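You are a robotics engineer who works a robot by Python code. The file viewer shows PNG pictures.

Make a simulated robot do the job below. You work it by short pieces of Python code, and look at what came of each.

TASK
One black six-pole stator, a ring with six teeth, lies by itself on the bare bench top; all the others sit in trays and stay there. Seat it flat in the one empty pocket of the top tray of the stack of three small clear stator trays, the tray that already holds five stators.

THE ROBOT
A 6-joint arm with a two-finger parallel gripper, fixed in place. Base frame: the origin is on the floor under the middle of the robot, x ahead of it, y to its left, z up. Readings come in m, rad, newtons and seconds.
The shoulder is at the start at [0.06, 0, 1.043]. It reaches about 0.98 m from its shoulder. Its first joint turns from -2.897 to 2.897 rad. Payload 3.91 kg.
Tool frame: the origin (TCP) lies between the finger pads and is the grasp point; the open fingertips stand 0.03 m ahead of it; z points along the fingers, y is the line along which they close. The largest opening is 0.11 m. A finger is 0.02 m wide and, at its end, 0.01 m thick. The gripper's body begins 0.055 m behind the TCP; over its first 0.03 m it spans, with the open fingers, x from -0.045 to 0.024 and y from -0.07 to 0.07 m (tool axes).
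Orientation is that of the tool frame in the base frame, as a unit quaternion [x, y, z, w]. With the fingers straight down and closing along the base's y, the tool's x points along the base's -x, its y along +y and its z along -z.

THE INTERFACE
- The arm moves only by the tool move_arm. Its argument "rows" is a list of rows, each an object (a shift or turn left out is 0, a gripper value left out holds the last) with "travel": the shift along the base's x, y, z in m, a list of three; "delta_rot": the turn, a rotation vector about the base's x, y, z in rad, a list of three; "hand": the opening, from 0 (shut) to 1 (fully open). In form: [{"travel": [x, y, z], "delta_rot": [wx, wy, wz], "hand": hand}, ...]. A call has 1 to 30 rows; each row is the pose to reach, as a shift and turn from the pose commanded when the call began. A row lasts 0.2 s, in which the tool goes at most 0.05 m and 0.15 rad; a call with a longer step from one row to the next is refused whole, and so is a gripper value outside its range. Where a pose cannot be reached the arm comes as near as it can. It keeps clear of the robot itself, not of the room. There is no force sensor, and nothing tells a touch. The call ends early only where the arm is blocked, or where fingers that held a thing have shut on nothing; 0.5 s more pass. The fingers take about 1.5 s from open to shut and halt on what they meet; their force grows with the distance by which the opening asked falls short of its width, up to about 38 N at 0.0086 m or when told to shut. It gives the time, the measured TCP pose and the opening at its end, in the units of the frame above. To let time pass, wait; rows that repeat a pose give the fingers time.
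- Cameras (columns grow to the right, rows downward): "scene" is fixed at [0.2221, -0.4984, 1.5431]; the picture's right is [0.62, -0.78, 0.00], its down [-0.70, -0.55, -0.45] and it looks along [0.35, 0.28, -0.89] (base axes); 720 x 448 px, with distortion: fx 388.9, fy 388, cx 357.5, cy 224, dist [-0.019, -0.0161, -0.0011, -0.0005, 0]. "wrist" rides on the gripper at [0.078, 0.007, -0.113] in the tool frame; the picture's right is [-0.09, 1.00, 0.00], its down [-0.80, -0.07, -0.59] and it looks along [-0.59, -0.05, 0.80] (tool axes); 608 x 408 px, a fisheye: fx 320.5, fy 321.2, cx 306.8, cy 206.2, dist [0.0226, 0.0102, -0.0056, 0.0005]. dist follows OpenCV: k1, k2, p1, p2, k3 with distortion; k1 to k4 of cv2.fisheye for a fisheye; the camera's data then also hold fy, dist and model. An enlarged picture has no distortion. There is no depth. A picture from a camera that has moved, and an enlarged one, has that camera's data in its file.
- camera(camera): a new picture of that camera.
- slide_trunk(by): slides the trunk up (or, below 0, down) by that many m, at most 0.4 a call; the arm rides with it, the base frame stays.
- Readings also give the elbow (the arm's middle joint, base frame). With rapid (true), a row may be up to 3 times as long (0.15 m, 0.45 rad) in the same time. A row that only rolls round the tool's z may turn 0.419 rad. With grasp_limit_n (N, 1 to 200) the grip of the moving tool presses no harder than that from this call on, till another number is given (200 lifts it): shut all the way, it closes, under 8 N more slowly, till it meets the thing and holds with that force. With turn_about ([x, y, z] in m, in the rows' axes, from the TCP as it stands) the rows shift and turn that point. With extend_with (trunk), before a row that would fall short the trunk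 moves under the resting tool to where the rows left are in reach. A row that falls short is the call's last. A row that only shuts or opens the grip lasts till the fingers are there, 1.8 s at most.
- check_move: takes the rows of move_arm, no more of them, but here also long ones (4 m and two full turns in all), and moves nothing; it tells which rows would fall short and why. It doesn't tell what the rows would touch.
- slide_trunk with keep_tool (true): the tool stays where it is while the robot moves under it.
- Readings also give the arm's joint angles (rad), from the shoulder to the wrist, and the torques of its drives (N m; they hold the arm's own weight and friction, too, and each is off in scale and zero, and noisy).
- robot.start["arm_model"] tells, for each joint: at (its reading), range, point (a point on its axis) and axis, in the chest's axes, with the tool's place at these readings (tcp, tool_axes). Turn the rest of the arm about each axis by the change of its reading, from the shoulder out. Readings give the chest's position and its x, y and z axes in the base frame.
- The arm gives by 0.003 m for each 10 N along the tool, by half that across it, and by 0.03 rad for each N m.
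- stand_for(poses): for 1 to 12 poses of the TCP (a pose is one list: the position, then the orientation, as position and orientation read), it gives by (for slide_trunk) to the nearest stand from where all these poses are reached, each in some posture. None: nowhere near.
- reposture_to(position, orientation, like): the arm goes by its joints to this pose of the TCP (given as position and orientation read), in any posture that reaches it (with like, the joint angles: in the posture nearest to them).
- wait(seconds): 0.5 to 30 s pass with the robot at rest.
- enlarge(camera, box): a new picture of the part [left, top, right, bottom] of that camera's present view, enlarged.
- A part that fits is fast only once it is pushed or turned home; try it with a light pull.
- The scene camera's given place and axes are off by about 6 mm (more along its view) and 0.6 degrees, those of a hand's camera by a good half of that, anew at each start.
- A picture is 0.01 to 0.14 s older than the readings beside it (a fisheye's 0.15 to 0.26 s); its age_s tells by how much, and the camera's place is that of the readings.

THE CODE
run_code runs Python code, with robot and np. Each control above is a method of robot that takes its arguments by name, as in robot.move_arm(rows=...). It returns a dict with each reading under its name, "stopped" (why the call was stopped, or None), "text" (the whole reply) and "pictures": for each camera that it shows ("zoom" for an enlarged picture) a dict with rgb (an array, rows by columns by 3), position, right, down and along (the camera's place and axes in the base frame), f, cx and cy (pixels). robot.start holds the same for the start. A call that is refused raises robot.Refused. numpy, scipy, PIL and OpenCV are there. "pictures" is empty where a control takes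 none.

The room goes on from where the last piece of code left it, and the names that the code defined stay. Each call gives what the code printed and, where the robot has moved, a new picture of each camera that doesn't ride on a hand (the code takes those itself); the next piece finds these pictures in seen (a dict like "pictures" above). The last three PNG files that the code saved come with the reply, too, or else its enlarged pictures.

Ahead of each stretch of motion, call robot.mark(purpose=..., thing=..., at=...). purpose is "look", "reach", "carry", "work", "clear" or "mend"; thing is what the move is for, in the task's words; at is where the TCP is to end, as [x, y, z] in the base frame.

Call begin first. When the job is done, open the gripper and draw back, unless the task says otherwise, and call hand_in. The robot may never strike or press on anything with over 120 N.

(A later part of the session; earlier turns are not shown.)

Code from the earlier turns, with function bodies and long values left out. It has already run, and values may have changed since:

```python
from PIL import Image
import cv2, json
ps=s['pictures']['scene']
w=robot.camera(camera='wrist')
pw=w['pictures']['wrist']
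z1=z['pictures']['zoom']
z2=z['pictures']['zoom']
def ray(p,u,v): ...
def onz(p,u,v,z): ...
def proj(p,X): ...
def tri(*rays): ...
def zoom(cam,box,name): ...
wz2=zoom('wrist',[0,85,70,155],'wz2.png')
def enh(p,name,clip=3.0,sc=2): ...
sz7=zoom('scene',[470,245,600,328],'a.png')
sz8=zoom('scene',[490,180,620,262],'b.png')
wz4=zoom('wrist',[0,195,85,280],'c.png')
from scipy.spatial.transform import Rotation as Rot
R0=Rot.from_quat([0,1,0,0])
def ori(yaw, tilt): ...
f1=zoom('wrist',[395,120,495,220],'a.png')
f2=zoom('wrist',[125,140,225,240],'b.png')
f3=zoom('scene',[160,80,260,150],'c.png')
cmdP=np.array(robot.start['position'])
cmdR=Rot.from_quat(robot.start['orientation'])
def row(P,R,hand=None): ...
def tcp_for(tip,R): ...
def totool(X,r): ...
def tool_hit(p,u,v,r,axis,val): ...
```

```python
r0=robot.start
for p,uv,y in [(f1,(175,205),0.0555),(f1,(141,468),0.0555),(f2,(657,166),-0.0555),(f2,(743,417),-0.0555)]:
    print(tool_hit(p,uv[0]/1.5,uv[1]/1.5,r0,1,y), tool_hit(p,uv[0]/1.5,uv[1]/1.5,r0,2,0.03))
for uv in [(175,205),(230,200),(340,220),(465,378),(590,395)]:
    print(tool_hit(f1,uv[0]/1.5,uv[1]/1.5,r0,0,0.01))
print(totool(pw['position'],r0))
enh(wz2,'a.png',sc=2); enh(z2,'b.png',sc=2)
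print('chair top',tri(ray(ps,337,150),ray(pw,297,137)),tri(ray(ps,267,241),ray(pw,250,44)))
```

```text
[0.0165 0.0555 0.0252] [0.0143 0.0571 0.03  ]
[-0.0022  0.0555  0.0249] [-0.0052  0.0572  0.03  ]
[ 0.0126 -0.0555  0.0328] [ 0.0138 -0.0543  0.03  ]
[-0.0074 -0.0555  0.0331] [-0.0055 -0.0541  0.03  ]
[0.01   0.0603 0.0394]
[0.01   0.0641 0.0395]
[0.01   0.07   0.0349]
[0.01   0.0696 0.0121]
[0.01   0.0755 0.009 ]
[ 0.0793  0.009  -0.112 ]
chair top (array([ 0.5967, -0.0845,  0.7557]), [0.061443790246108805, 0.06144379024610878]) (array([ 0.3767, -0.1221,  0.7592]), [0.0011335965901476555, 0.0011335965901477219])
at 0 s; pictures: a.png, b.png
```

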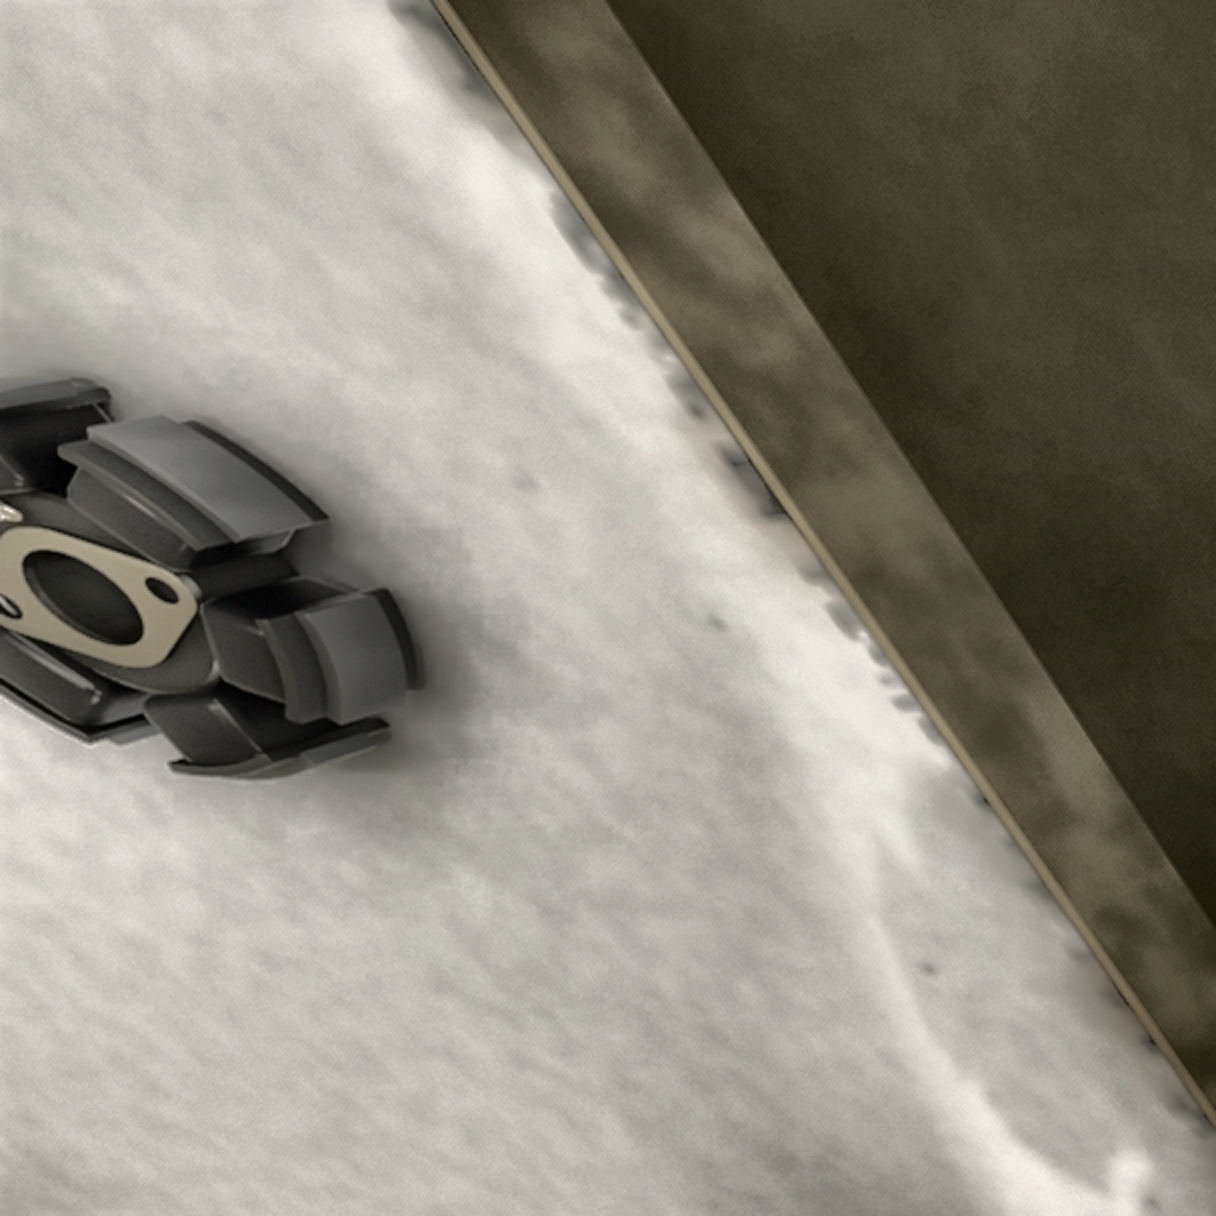

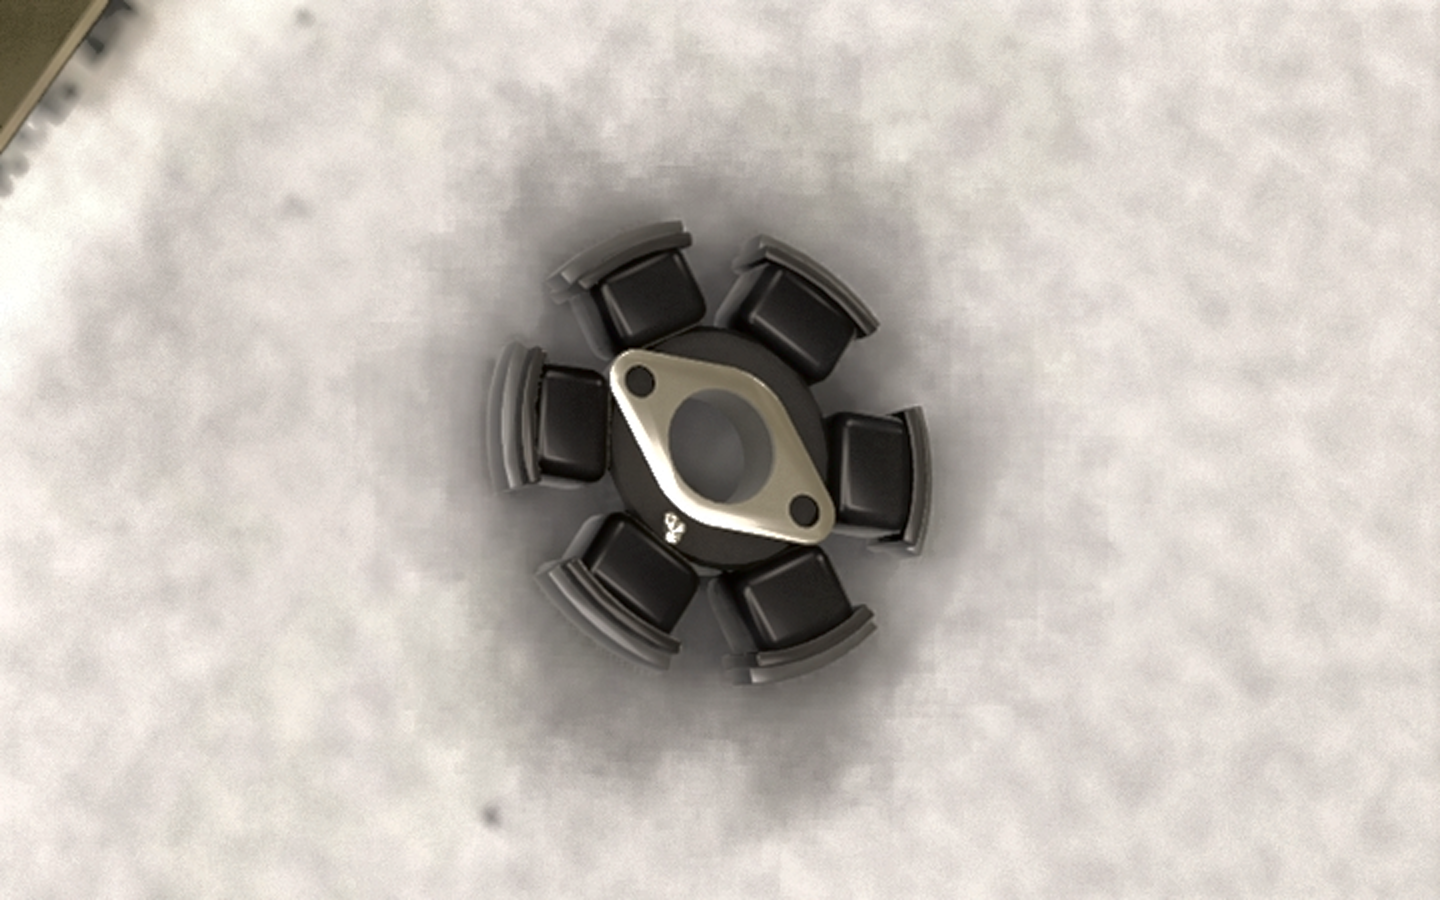

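```python
from scipy.spatial.transform import Slerp
from scipy.interpolate import BPoly
def plan(P,R,via=(),hand=None,hand0=None,vmax=0.045,wmax=0.135,nmin=2):
    pts=np.array([cmdP]+[np.array(v,float) for v in via]+[np.array(P,float)])
    B=BPoly(pts[:,None,:],[0,1]); u=np.linspace(0,1,400); C=B(u)
    sl=np.r_[0,np.cumsum(np.linalg.norm(np.diff(C,axis=0),axis=1))]; Ltot=sl[-1]
    ang=(R*cmdR.inv()).magnitude()
    for n in range(nmin,31):
        v=np.array([min(1,(i+1)/3,(n-i)/3.5) for i in range(n)]); v/=v.sum()
        if v.max()*Ltot<=vmax and v.max()*ang<=wmax: break
    ss=np.clip(np.cumsum(v),0,1); S=Slerp([0,1],Rot.concatenate([cmdR,R])); rows=[]
    for t in ss:
        X=B(np.interp(t*Ltot,sl,u)) if Ltot>1e-9 else pts[-1]
        h=None if hand is None else (hand if hand0 is None else hand0+(hand-hand0)*t)
        rows.append(row(X,S(t),h))
    return rows
def go(rows,**kw):
    global cmdP,cmdR,last
    last=robot.move_arm(rows=rows,**kw)
    cmdP=cmdP+np.array(rows[-1]['travel']); cmdR=Rot.from_rotvec(rows[-1]['delta_rot'])*cmdR
    print(last['text']); print('cmd',cmdP,cmdR.as_quat(),'stopped',last['stopped'])
    return last
TILT=20
Rg=ori(-1,TILT)
Ph=tcp_for([0.385,-0.600,0.868],Rg)
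rows=plan(Ph,Rg,via=[[0.39,-0.50,1.04]],hand=0.82)
print(len(rows),robot.check_move(rows=rows)['text'])
robot.mark(purpose='reach',thing='loose black six-pole stator',at=[float(x) for x in Ph])
r1=go(rows)
pw1=robot.camera(camera='wrist')['pictures']['wrist']; Image.fromarray(pw1['rgb']).resize((1216,816),Image.LANCZOS).save('a.png')
```

```text
16 every row is in reach
clock: 3.9
position: [0.3859, -0.5892, 0.8971]
orientation: [0.703, 0.69, -0.122, 0.12]
grip_width: 0.0898
joint angles: [1.011, 0.78, 0.0, 1.497, -0.335, 0.599, 0.833]
joint torques: [0.66, -24.1, 1.3, -6.87, -0.25, -0.3, -0.17]
elbow: [0.2239, -0.2561, 1.302]
joints allow a turn about the tool's z of: [2.094, -3.84]
trunk travel left (down, up): [-0.468, 0.142]
chest position: [-0.0, 0.0006, 1.0429]
chest axes: [[1.0, -0.0003, 0.0], [0.0003, 1.0, 0.0], [0.0, 0.0, 1.0]]
cmd [ 0.3852 -0.5897  0.8962] [ 0.7024  0.6903 -0.1239  0.1217] stopped None
at 4 s; pictures: scene, a.png
```

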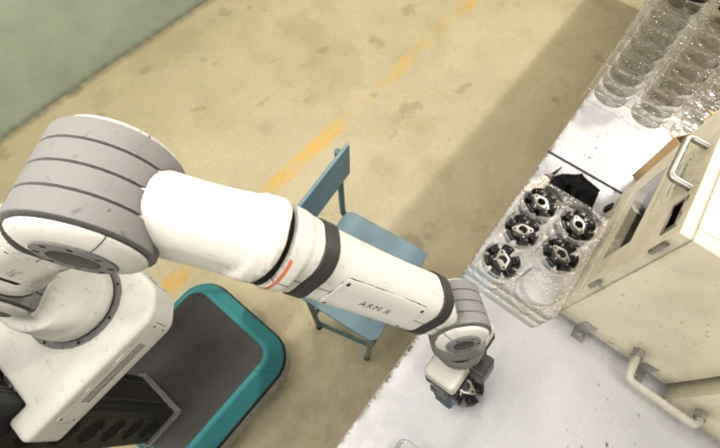

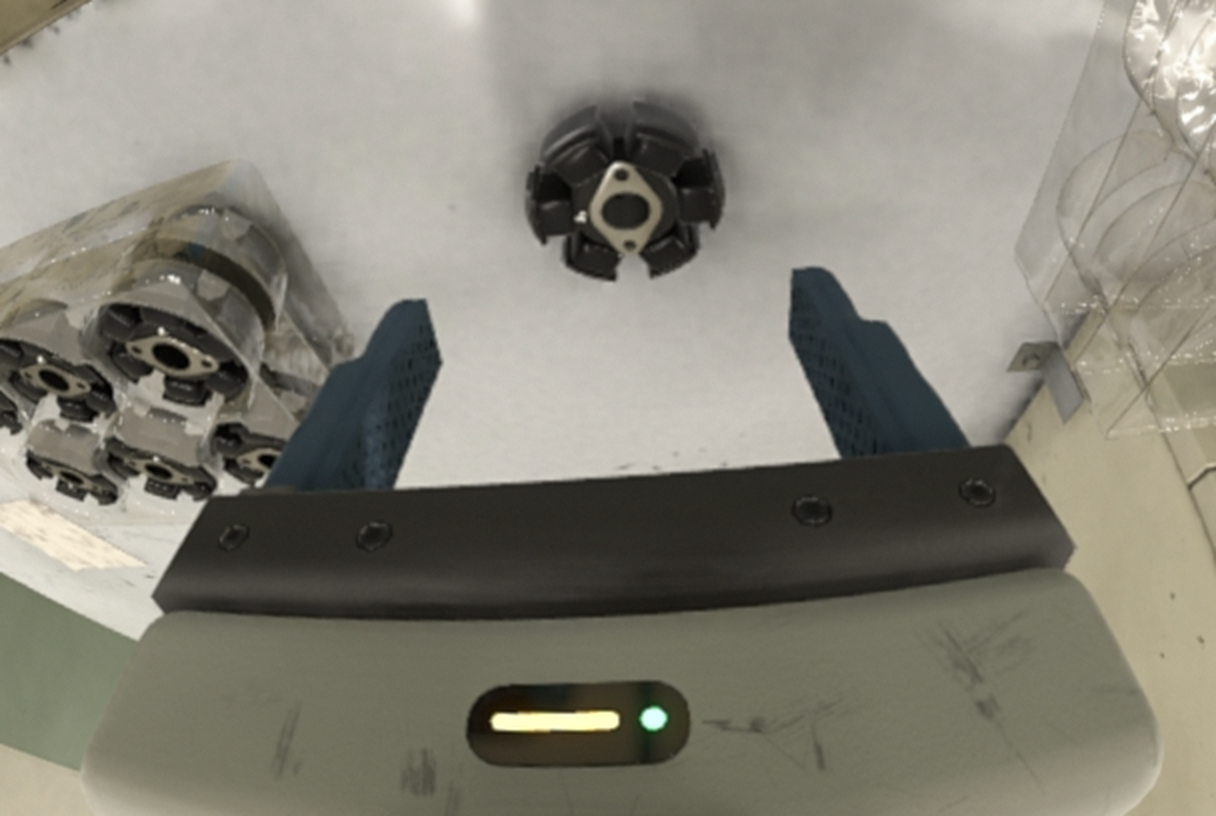

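```python
h1=zoom('wrist',[255,40,370,155],'a.png'); enh(h1,'a.png',sc=2)
h2=zoom('wrist',[190,40,430,280],'b.png'); enh(h2,'b.png',sc=2)
h3=zoom('wrist',[490,90,608,240],'c.png'); enh(h3,'c.png',sc=2)
print(totool(pw1['position'],r1))
```

```text
[ 0.0796  0.0063 -0.1122]
at 4 s; pictures: a.png, b.png, c.png
```

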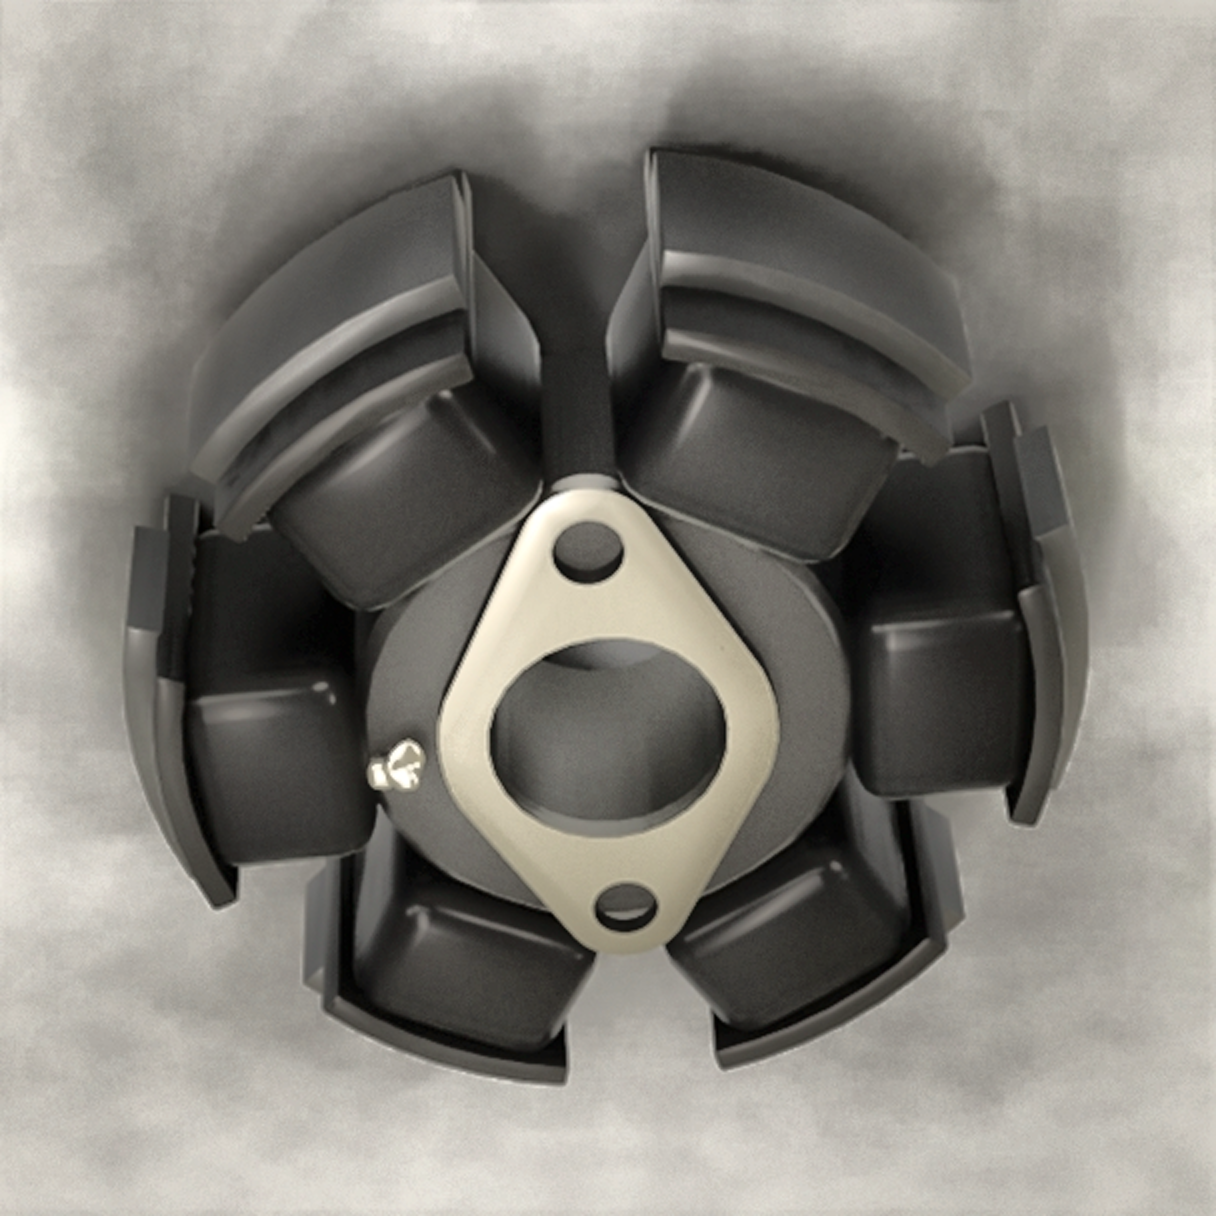

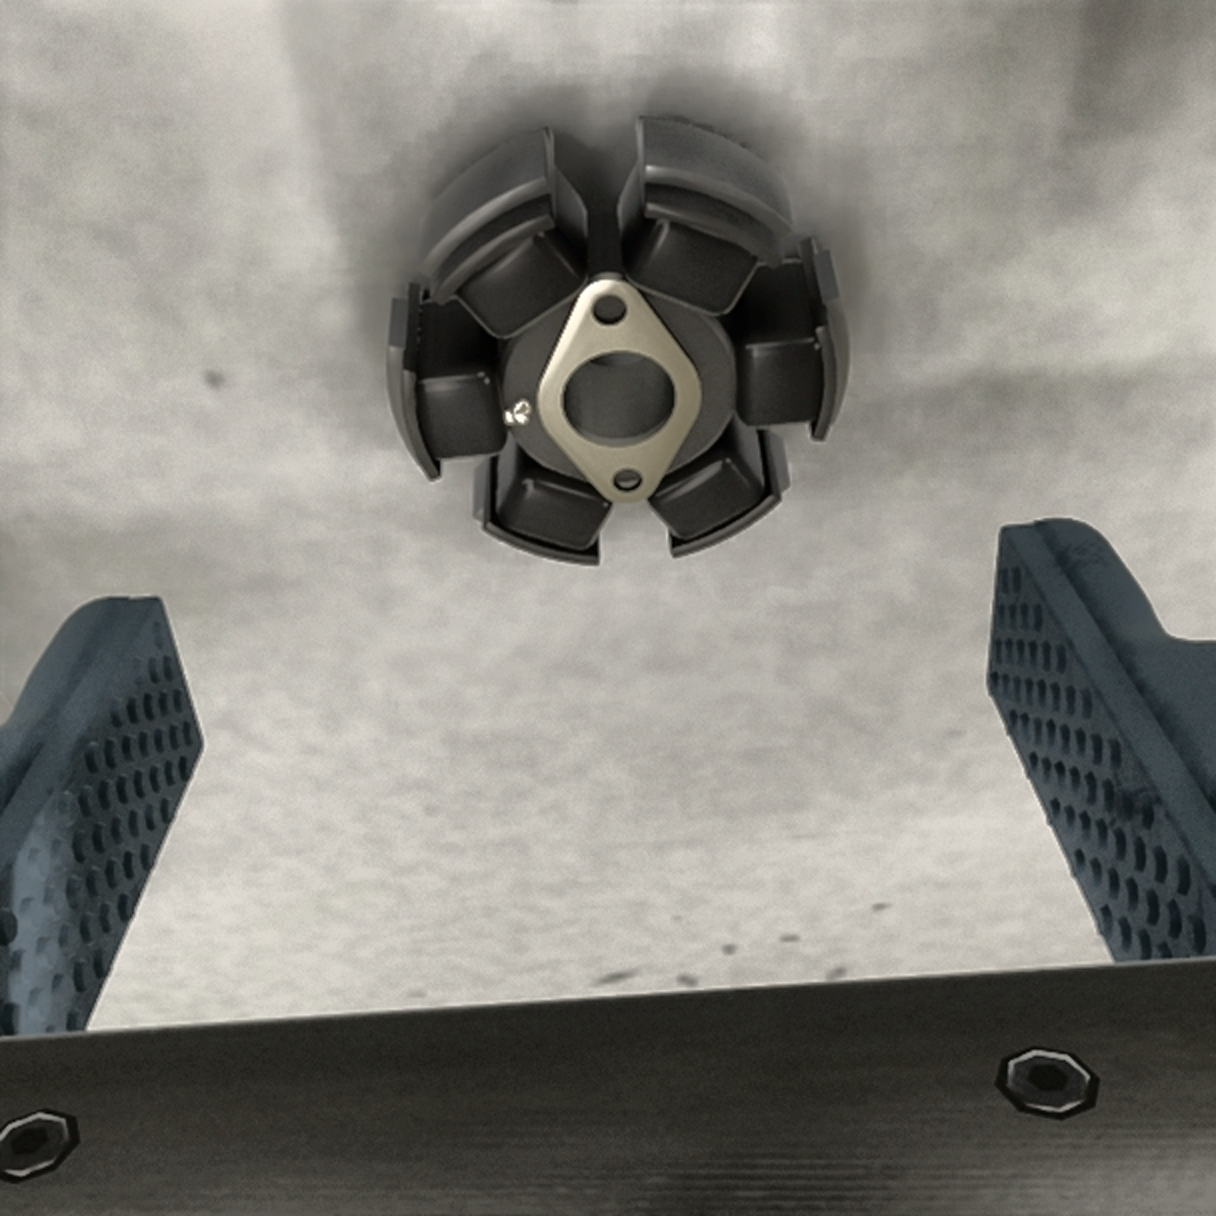

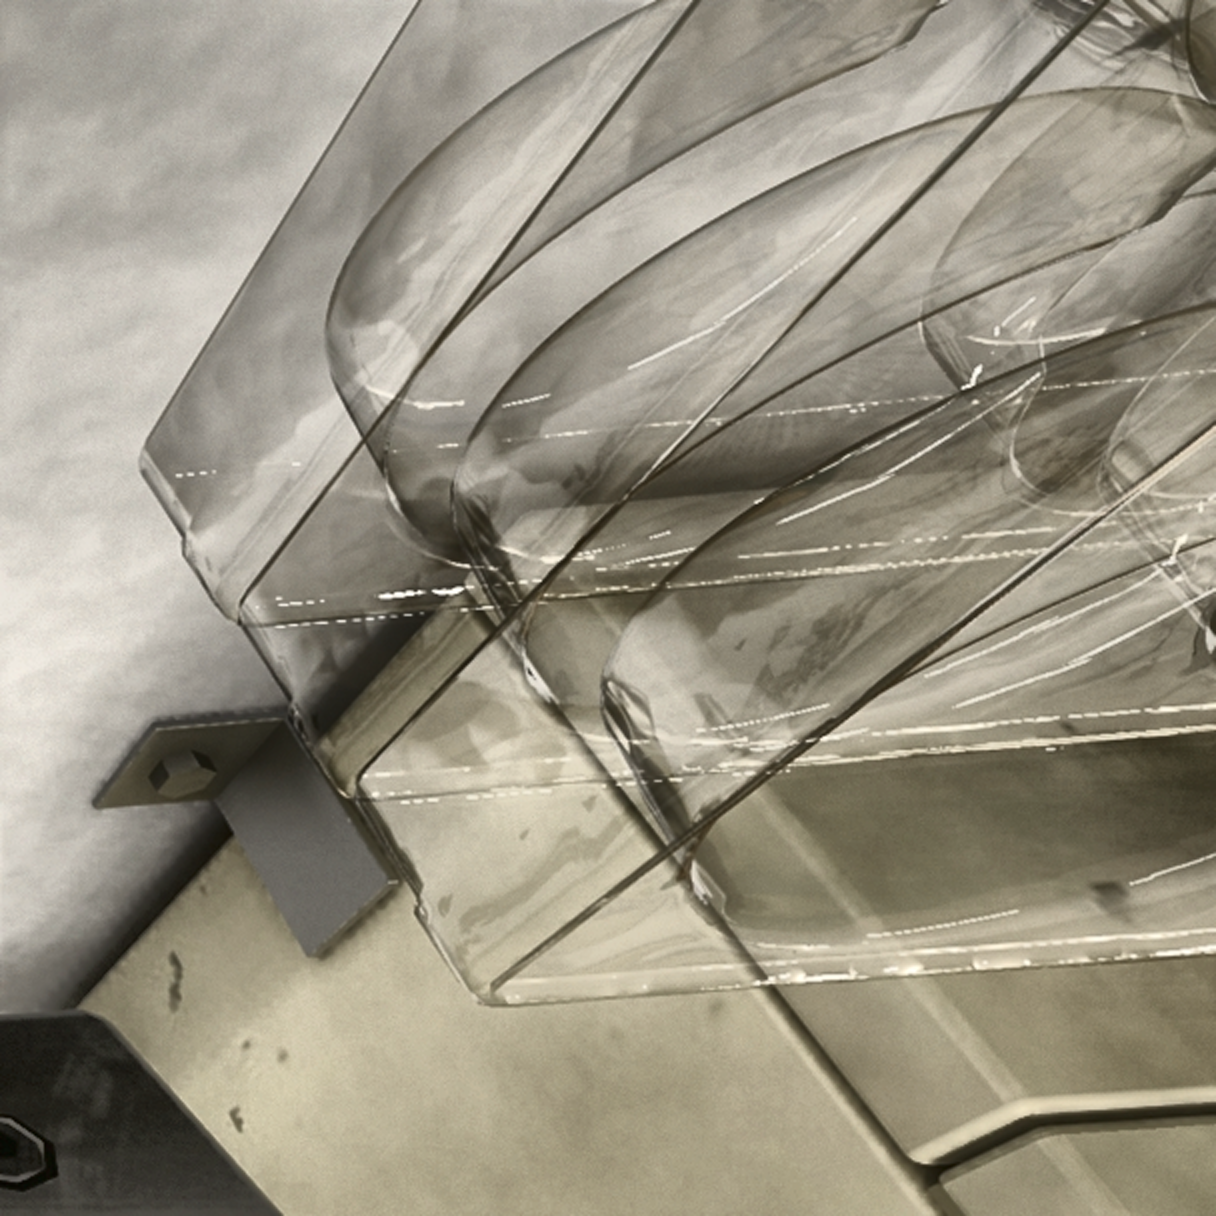

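```python
from scipy.optimize import least_squares
def camM(p):
    M=np.array([p['right'],p['down'],p['along']]).T; U,_,Vt=np.linalg.svd(M); return U@Vt
def cray(p,u,v): return camM(p).T@ray(p,u,v)[1]
Mt0=Rot.from_quat(r0['orientation']).inv().as_matrix()@camM(pw); Mt1=Rot.from_quat(r1['orientation']).inv().as_matrix()@camM(pw1)
print(Mt0,Mt1,sep='\n')
Mt=Rot.from_matrix([Mt0,Mt1]).mean().as_matrix(); ct=np.array([0.0784,0.007,-0.1126])
views={'s':ps,'w0':pw,'w1':pw1}
obs=[]
def ob(name,view,p,U,V,sc=2,sig=1.0): obs.append((name,view,cray(p,(U+.5)/sc-.5,(V+.5)/sc-.5),sig))
ob('L','s',z2,722,445);ob('L','w0',wz2,83,596);ob('L','w1',h1,608,739)
ob('Lp','s',z2,640,381);ob('Lp','w0',wz2,162,590);ob('Lp','w1',h1,588,552)
ob('Lm','s',z2,804,510);ob('Lm','w1',h1,625,906)
ob('spot','s',z2,491,816);ob('spot','w1',h2,214,378,sig=2)
ob('bolt','s',z1,456,435,sc=1,sig=2);ob('bolt','w1',h3,185,778,sig=3)
ob('tc','s',sz7,930,778,sig=5);ob('tc','w0',wz4,73,468,sig=3);ob('tc','w1',h3,490,1000,sig=4)
ob('bc','s',sz7,685,888,sig=5);ob('bc','w0',wz4,505,208,sig=3);ob('bc','w1',h3,142,458,sig=4)
ob('door','s',sz7,1285,553,sig=2);ob('door','w0',wz4,133,727,sig=2);ob('door','w1',h3,922,1165,sig=4)
ob('A','s',sz7,364,158);ob('A','w0',wz4,795,545)
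ob('A1','s',sz7,355,73);ob('A1','w0',wz4,872,586)
ob('A2','s',sz7,374,238);ob('A2','w0',wz4,717,504)
ob('B','s',sz8,360,542);ob('B','w0',wz4,1018,787)
ob('D','s',sz7,994,96);ob('D','w0',wz4,702,805)
ob('E','s',sz8,976,487);ob('E','w0',wz4,914,1003)
pads=[(cray(f1,175/1.5,205/1.5),1,1,0.1102),(cray(f1,141/1.5,468/1.5),-1,1,0.1102),(cray(f2,657/1.5,166/1.5),1,-1,0.1102),(cray(f2,743/1.5,417/1.5),-1,-1,0.1102),
      (cray(h2,1001/2,526/2),1,1,0.0898),(cray(h2,987/2,688/2),-1,1,0.0898),(cray(h2,161/2,596/2),1,-1,0.0898),(cray(h2,204/2,746/2),-1,-1,0.0898)]
def corr(view,x,vs):
    p=views[view];M=camM(p);o=np.array(p['position'])
    if view=='s': return o+x[0:3],M@Rot.from_rotvec(x[3:6]).as_matrix()
    k=15+6*vs.index(view)
    return o+M@x[6:9]+x[k:k+3],Rot.from_rotvec(x[k+3:k+6]).as_matrix()@M@Rot.from_rotvec(x[9:12]).as_matrix()
def bundle(extra=None):
    global BX,BV,PTS
    names=sorted({o[0] for o in obs}); vs=[v for v in views if v!='s']; n0=15+6*len(vs)
    X0=[tri(*[(np.array(views[v]['position']),camM(views[v])@c) for m,v,c,_ in obs if m==n])[0] for n in names]
    def res(x):
        P=dict(zip(names,x[n0:].reshape(-1,3))); C={v:corr(v,x,vs) for v in views}
        r=[x[0:3]/0.006,x[3:6]/0.008,x[6:9]/0.003,x[9:12]/0.005,x[12:15]/np.array([0.0007,0.0007,0.0006])]
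        for i in range(len(vs)): r+=[x[15+6*i:18+6*i]/0.0007,x[18+6*i:21+6*i]/0.002]
        for n,v,c,sg in obs:
            o,M=C[v]; d=M.T@(P[n]-o); r.append((d/np.linalg.norm(d)-c)/(0.0007*sg))
        for c,sx,sy,wd in pads:
            X=np.array([sx*(0.01+x[12]),sy*(wd/2+0.0003+x[13]),0.03+x[14]])
            d=(Mt@Rot.from_rotvec(x[9:12]).as_matrix()).T@(X-ct-Mt@x[6:9]); r.append((d/np.linalg.norm(d)-c)/0.002)
        r.append(np.array([P['A'][2]-P[k][2] for k in('B','D','E','A1','A2')]+[P['L'][2]-P[k][2] for k in('Lp','Lm')])/0.0003)
        if extra: r.append(extra(P))
        return np.concatenate(r)
    sol=least_squares(res,np.r_[np.zeros(n0),np.ravel(X0)],x_scale=0.001,loss='soft_l1')
    x=sol.x; sd=np.sqrt(np.diag(np.linalg.inv(sol.jac.T@sol.jac)))
    print('cost',sol.cost,'\nscene',x[:6],'\nwrist',x[6:12],'pad',x[12:15],'\nviews',x[15:n0].reshape(-1,6))
    PTS=dict(zip(names,x[n0:].reshape(-1,3)));BX=x;BV=vs
    for n,s_ in zip(names,sd[n0:].reshape(-1,3)): print(n,PTS[n],s_)
def fix(p,view):
    o,M=corr(view,BX,BV); q=dict(p); q.update(position=o,right=M[:,0],down=M[:,1],along=M[:,2]); return q
bundle()
```

```text
[[-0.0858 -0.8004 -0.5933]
 [ 0.9963 -0.0681 -0.0522]
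 [ 0.0014 -0.5956  0.8033]]
[[-0.0877 -0.8002 -0.5933]
 [ 0.9961 -0.0704 -0.0524]
 [ 0.0002 -0.5956  0.8033]]
cost 4.7232166828867435 
scene [ 0.0028  0.0008  0.0038  0.0024  0.003  -0.0065] 
wrist [ 0.0009  0.003   0.002   0.0041 -0.0007  0.0007] pad [-0.0002  0.0005  0.    ] 
views [[ 0.0001 -0.0001  0.0001 -0.0001  0.0004  0.001 ]
 [-0.0001  0.0001 -0.0001  0.0003  0.     -0.0009]]
A [ 0.6082 -0.5455  0.8697] [0.0013 0.0023 0.0025]
A1 [ 0.6215 -0.5364  0.8697] [0.0014 0.0023 0.0025]
A2 [ 0.5955 -0.5543  0.8696] [0.0013 0.0023 0.0025]
B [ 0.689  -0.5456  0.8697] [0.0017 0.0025 0.0025]
D [ 0.6884 -0.6275  0.8697] [0.0016 0.0028 0.0025]
E [ 0.7691 -0.6278  0.8697] [0.002  0.003  0.0025]
L [ 0.3899 -0.6179  0.8015] [0.0008 0.0023 0.0025]
Lm [ 0.3899 -0.6334  0.8015] [0.0009 0.0024 0.0025]
Lp [ 0.3899 -0.6024  0.8016] [0.0008 0.0022 0.0025]
bc [ 0.5663 -0.6676  0.7808] [0.0026 0.0038 0.0037]
bolt [ 0.6099 -0.747   0.7861] [0.0022 0.0035 0.0032]
door [ 0.6271 -0.6942  0.8946] [0.0017 0.0029 0.0023]
spot [ 0.324  -0.6213  0.7811] [0.0011 0.0022 0.0027]
tc [ 0.5662 -0.6684  0.8796] [0.0022 0.0033 0.0024]
at 4 s; pictures: none, as the robot has not moved
```

```python
q1=fix(h1,'w1')
feat=[(120,-1,'sb',455,175),(120,-1,'st',453,278),(120,-1,'rt',466,352),(60,1,'sb',657,150),(60,1,'st',664,253),(60,1,'rt',667,331),
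(180,-1,'sb',135,527),(180,-1,'st',129,629),(180,-1,'rt',158,679),(180,-1,'rb',168,494),(180,1,'rt',216,908),
(0,1,'sb',1046,427),(0,1,'st',1068,527),(0,1,'rt',1043,586),(0,1,'rb',1009,402),(0,-1,'rt',1037,823),
(240,1,'rt',566,1085),(240,-1,'rt',322,1008),(300,-1,'rt',722,1069),(300,1,'rt',947,948)]
def spt(m,a,s_,k):
    yaw,rs,rr,hs,hr,zsb,zst,zrt,zrb=m
    r=rs if k[0]=='s' else rr; an=np.radians(a+yaw+s_*(hs if k[0]=='s' else hr))
    return np.array([r*np.cos(an),r*np.sin(an),{'sb':zsb,'st':zst,'rt':zrt,'rb':zrb}[k]])
def rs_(m): return np.ravel([proj(q1,PTS['L']+spt(m,a,s_,k))[0]*2+.5-[U,V] for a,s_,k,U,V in feat])
so=least_squares(rs_,[0,.034,.032,20,20,-.02,-.006,0,-.025],x_scale=[1,.001,.001,1,1,.001,.001,.001,.001]); SM=so.x
print(SM,np.abs(so.fun).max())
q3=fix(h3,'w1'); q7=fix(sz7,'s'); q4=fix(wz4,'w0')
pc=PTS['A']+PTS['D']-PTS['B']; print('pocket',pc)
def circ(c,r,z,n=90): t=np.linspace(0,2*np.pi,n); return np.c_[c[0]+r*np.cos(t),c[1]+r*np.sin(t),np.full(n,z)]
def over(q,curves,name,sc=2):
    im=enh(q,name,sc=sc).copy()
    for C,col in curves:
        for u,v in proj(q,C):
            if abs(u)<3000 and abs(v)<3000: cv2.circle(im,(int(round((u+.5)*sc-.5)),int(round((v+.5)*sc-.5))),2,col,-1)
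    Image.fromarray(im).save(name)
cv=[(circ(pc,0.038,0.879),(255,0,0)),(circ(pc,0.036,0.847),(0,200,0)),(circ(pc,0.036,0.780),(0,0,255))]
over(q3,cv,'a.png');over(q7,cv,'b.png');over(q4,cv+[(circ(PTS['D'],0.038,0.879),(255,0,0))],'c.png')
```

```text
[-0.0494  0.0346  0.0324 18.8728 18.6417 -0.0149 -0.003   0.0017 -0.0195] 2.668004492174532
pocket [ 0.6076 -0.6274  0.8697]
at 4 s; pictures: a.png, b.png, c.png
```

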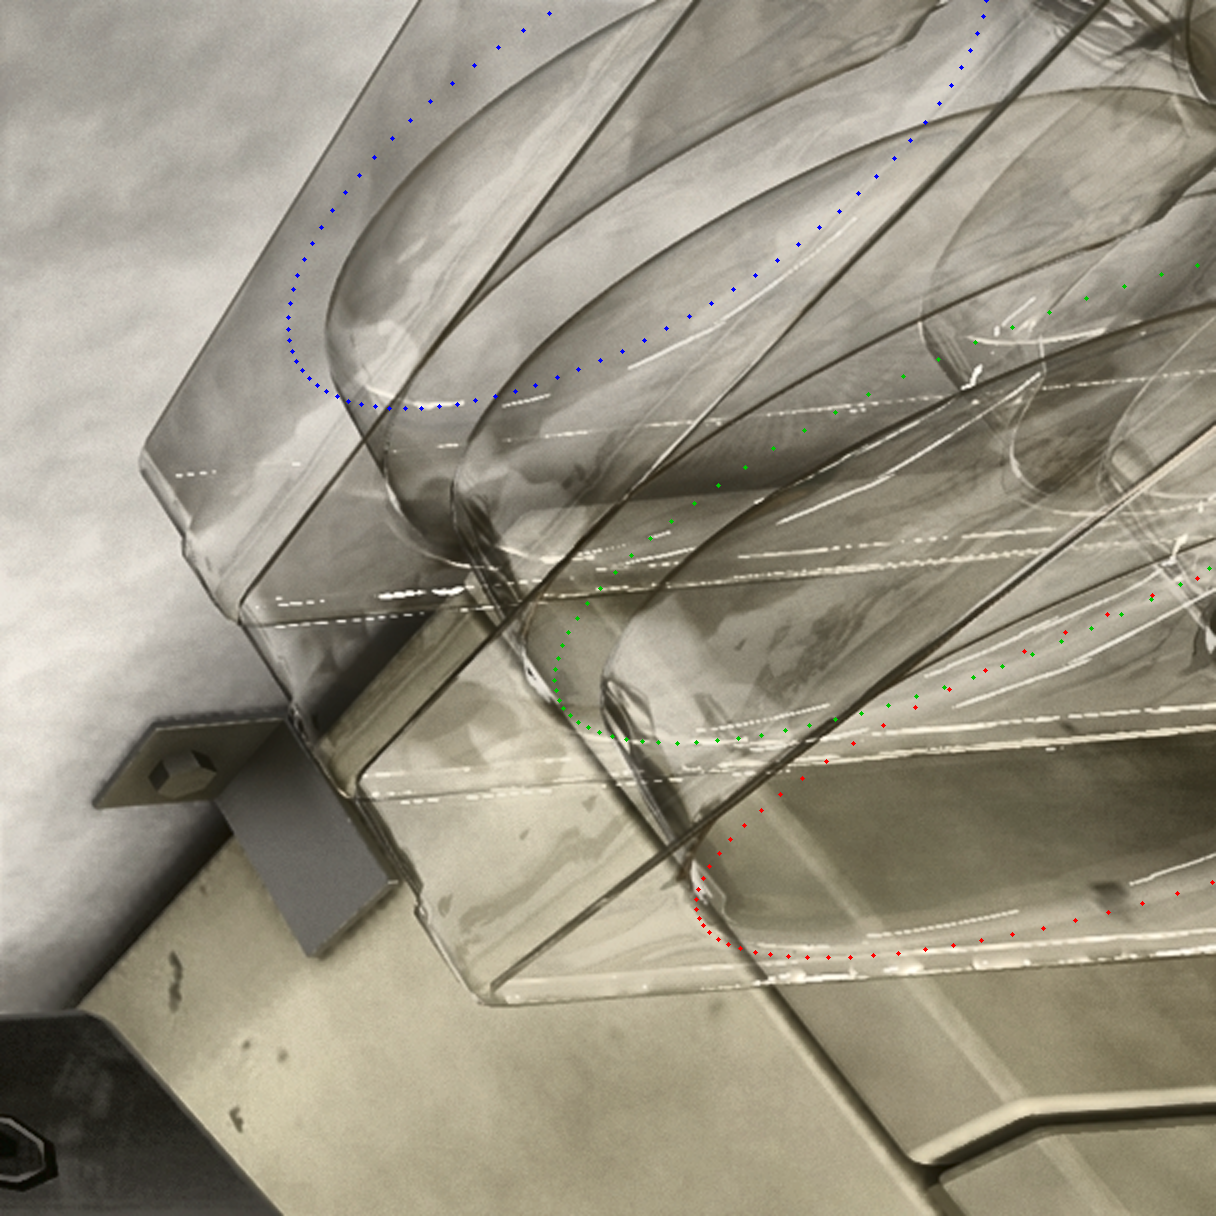

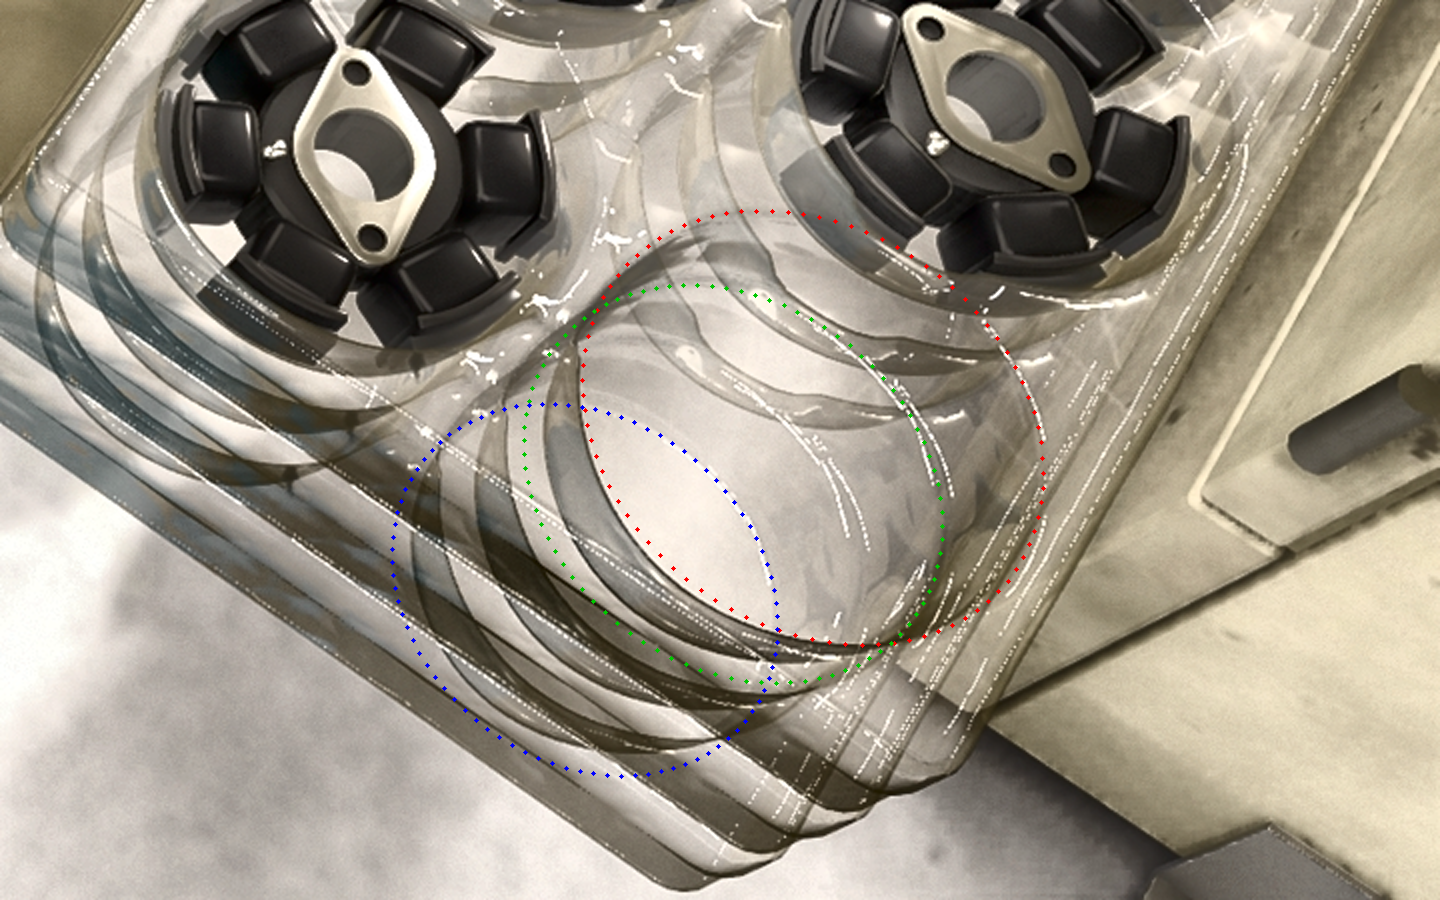

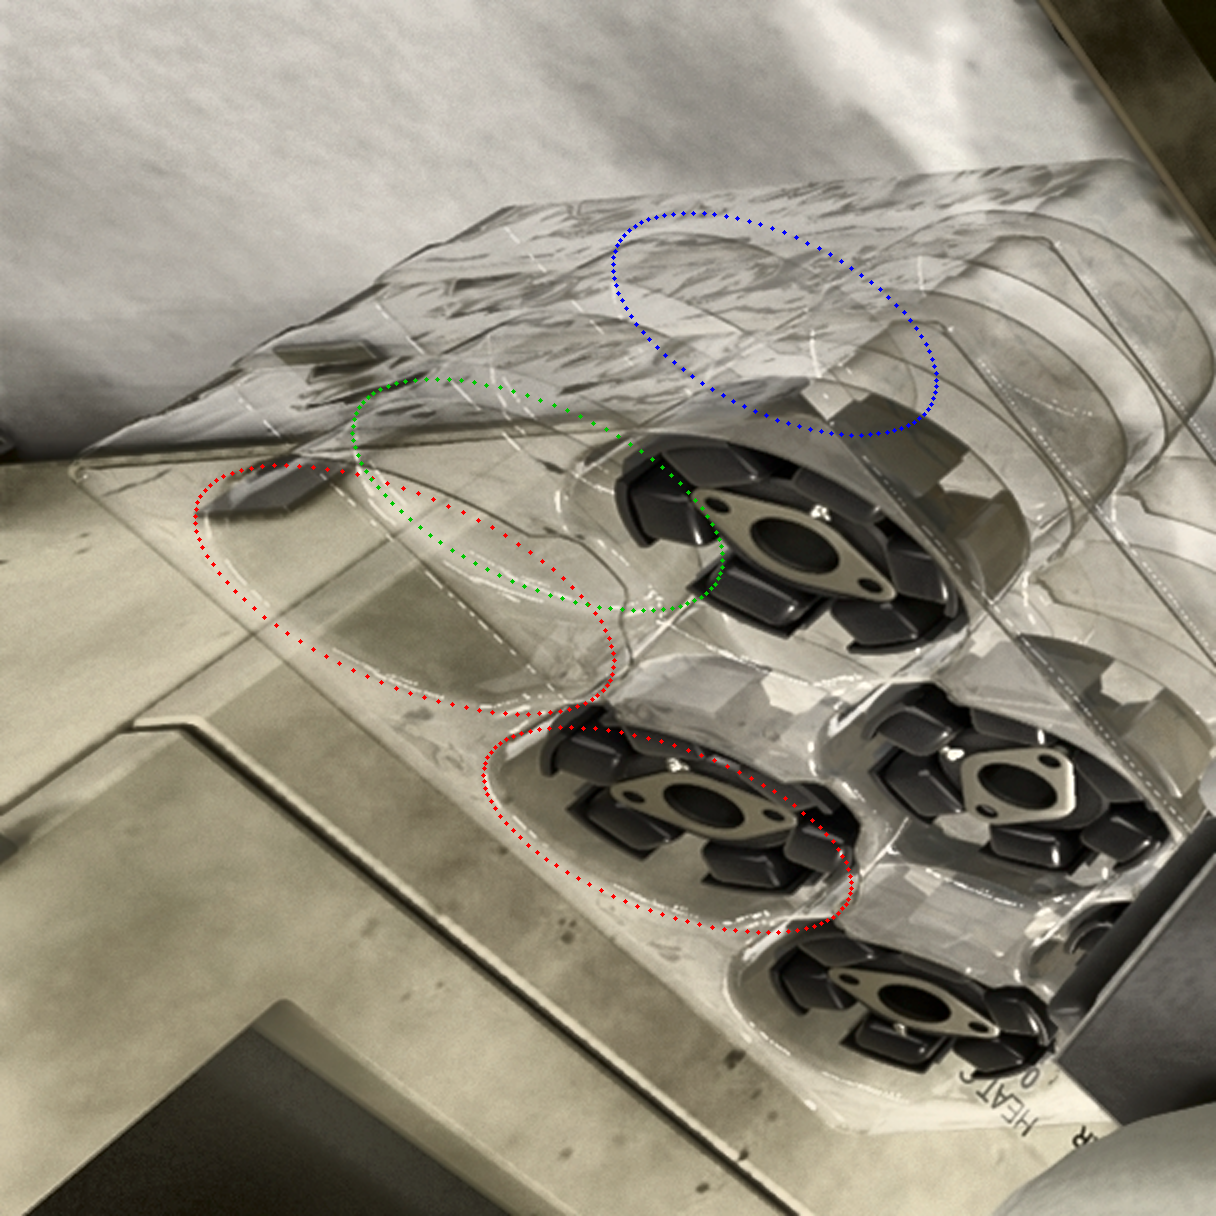

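```python
Rg=ori(0,TILT); gt=np.array([0.003,0,0.03])
G=np.array([PTS['L'][0],PTS['L'][1],0.794])
Pg=G-Rg.apply(gt); Ppre=Pg+[0,0.001,0.007]
robot.mark(purpose='reach',thing='loose black six-pole stator',at=[float(x) for x in Pg])
r2=go(plan(Ppre,Rg,vmax=0.025))
pw2=robot.camera(camera='wrist')['pictures']['wrist']
g1=zoom('wrist',[190,40,430,280],'a.png'); enh(g1,'a.png',sc=2)
g2=zoom('wrist',[490,70,608,220],'b.png'); enh(g2,'b.png',sc=2)
g3=zoom('scene',[420,340,510,420],'c.png'); enh(g3,'c.png',sc=2)
print(totool(pw2['position'],r2))
```

```text
clock: 5.1
position: [0.3907, -0.6102, 0.8288]
orientation: [0.697, 0.695, -0.122, 0.125]
grip_width: 0.0898
joint angles: [1.021, 0.923, 0.0, 1.424, -0.363, 0.52, 0.843]
joint torques: [0.81, -26.04, 1.39, -6.58, -0.26, -0.28, -0.14]
elbow: [0.2402, -0.2932, 1.254]
joints allow a turn about the tool's z of: [2.094, -3.84]
trunk travel left (down, up): [-0.468, 0.142]
chest position: [0.0001, 0.0005, 1.0429]
chest axes: [[1.0, -0.0003, -0.0001], [0.0003, 1.0, 0.0001], [0.0001, -0.0001, 1.0]]
cmd [ 0.3899 -0.6094  0.8302] [ 0.6964  0.6964 -0.1228  0.1228] stopped None
[ 0.0801  0.007  -0.1133]
at 5 s; pictures: scene, a.png, b.png, c.png
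```

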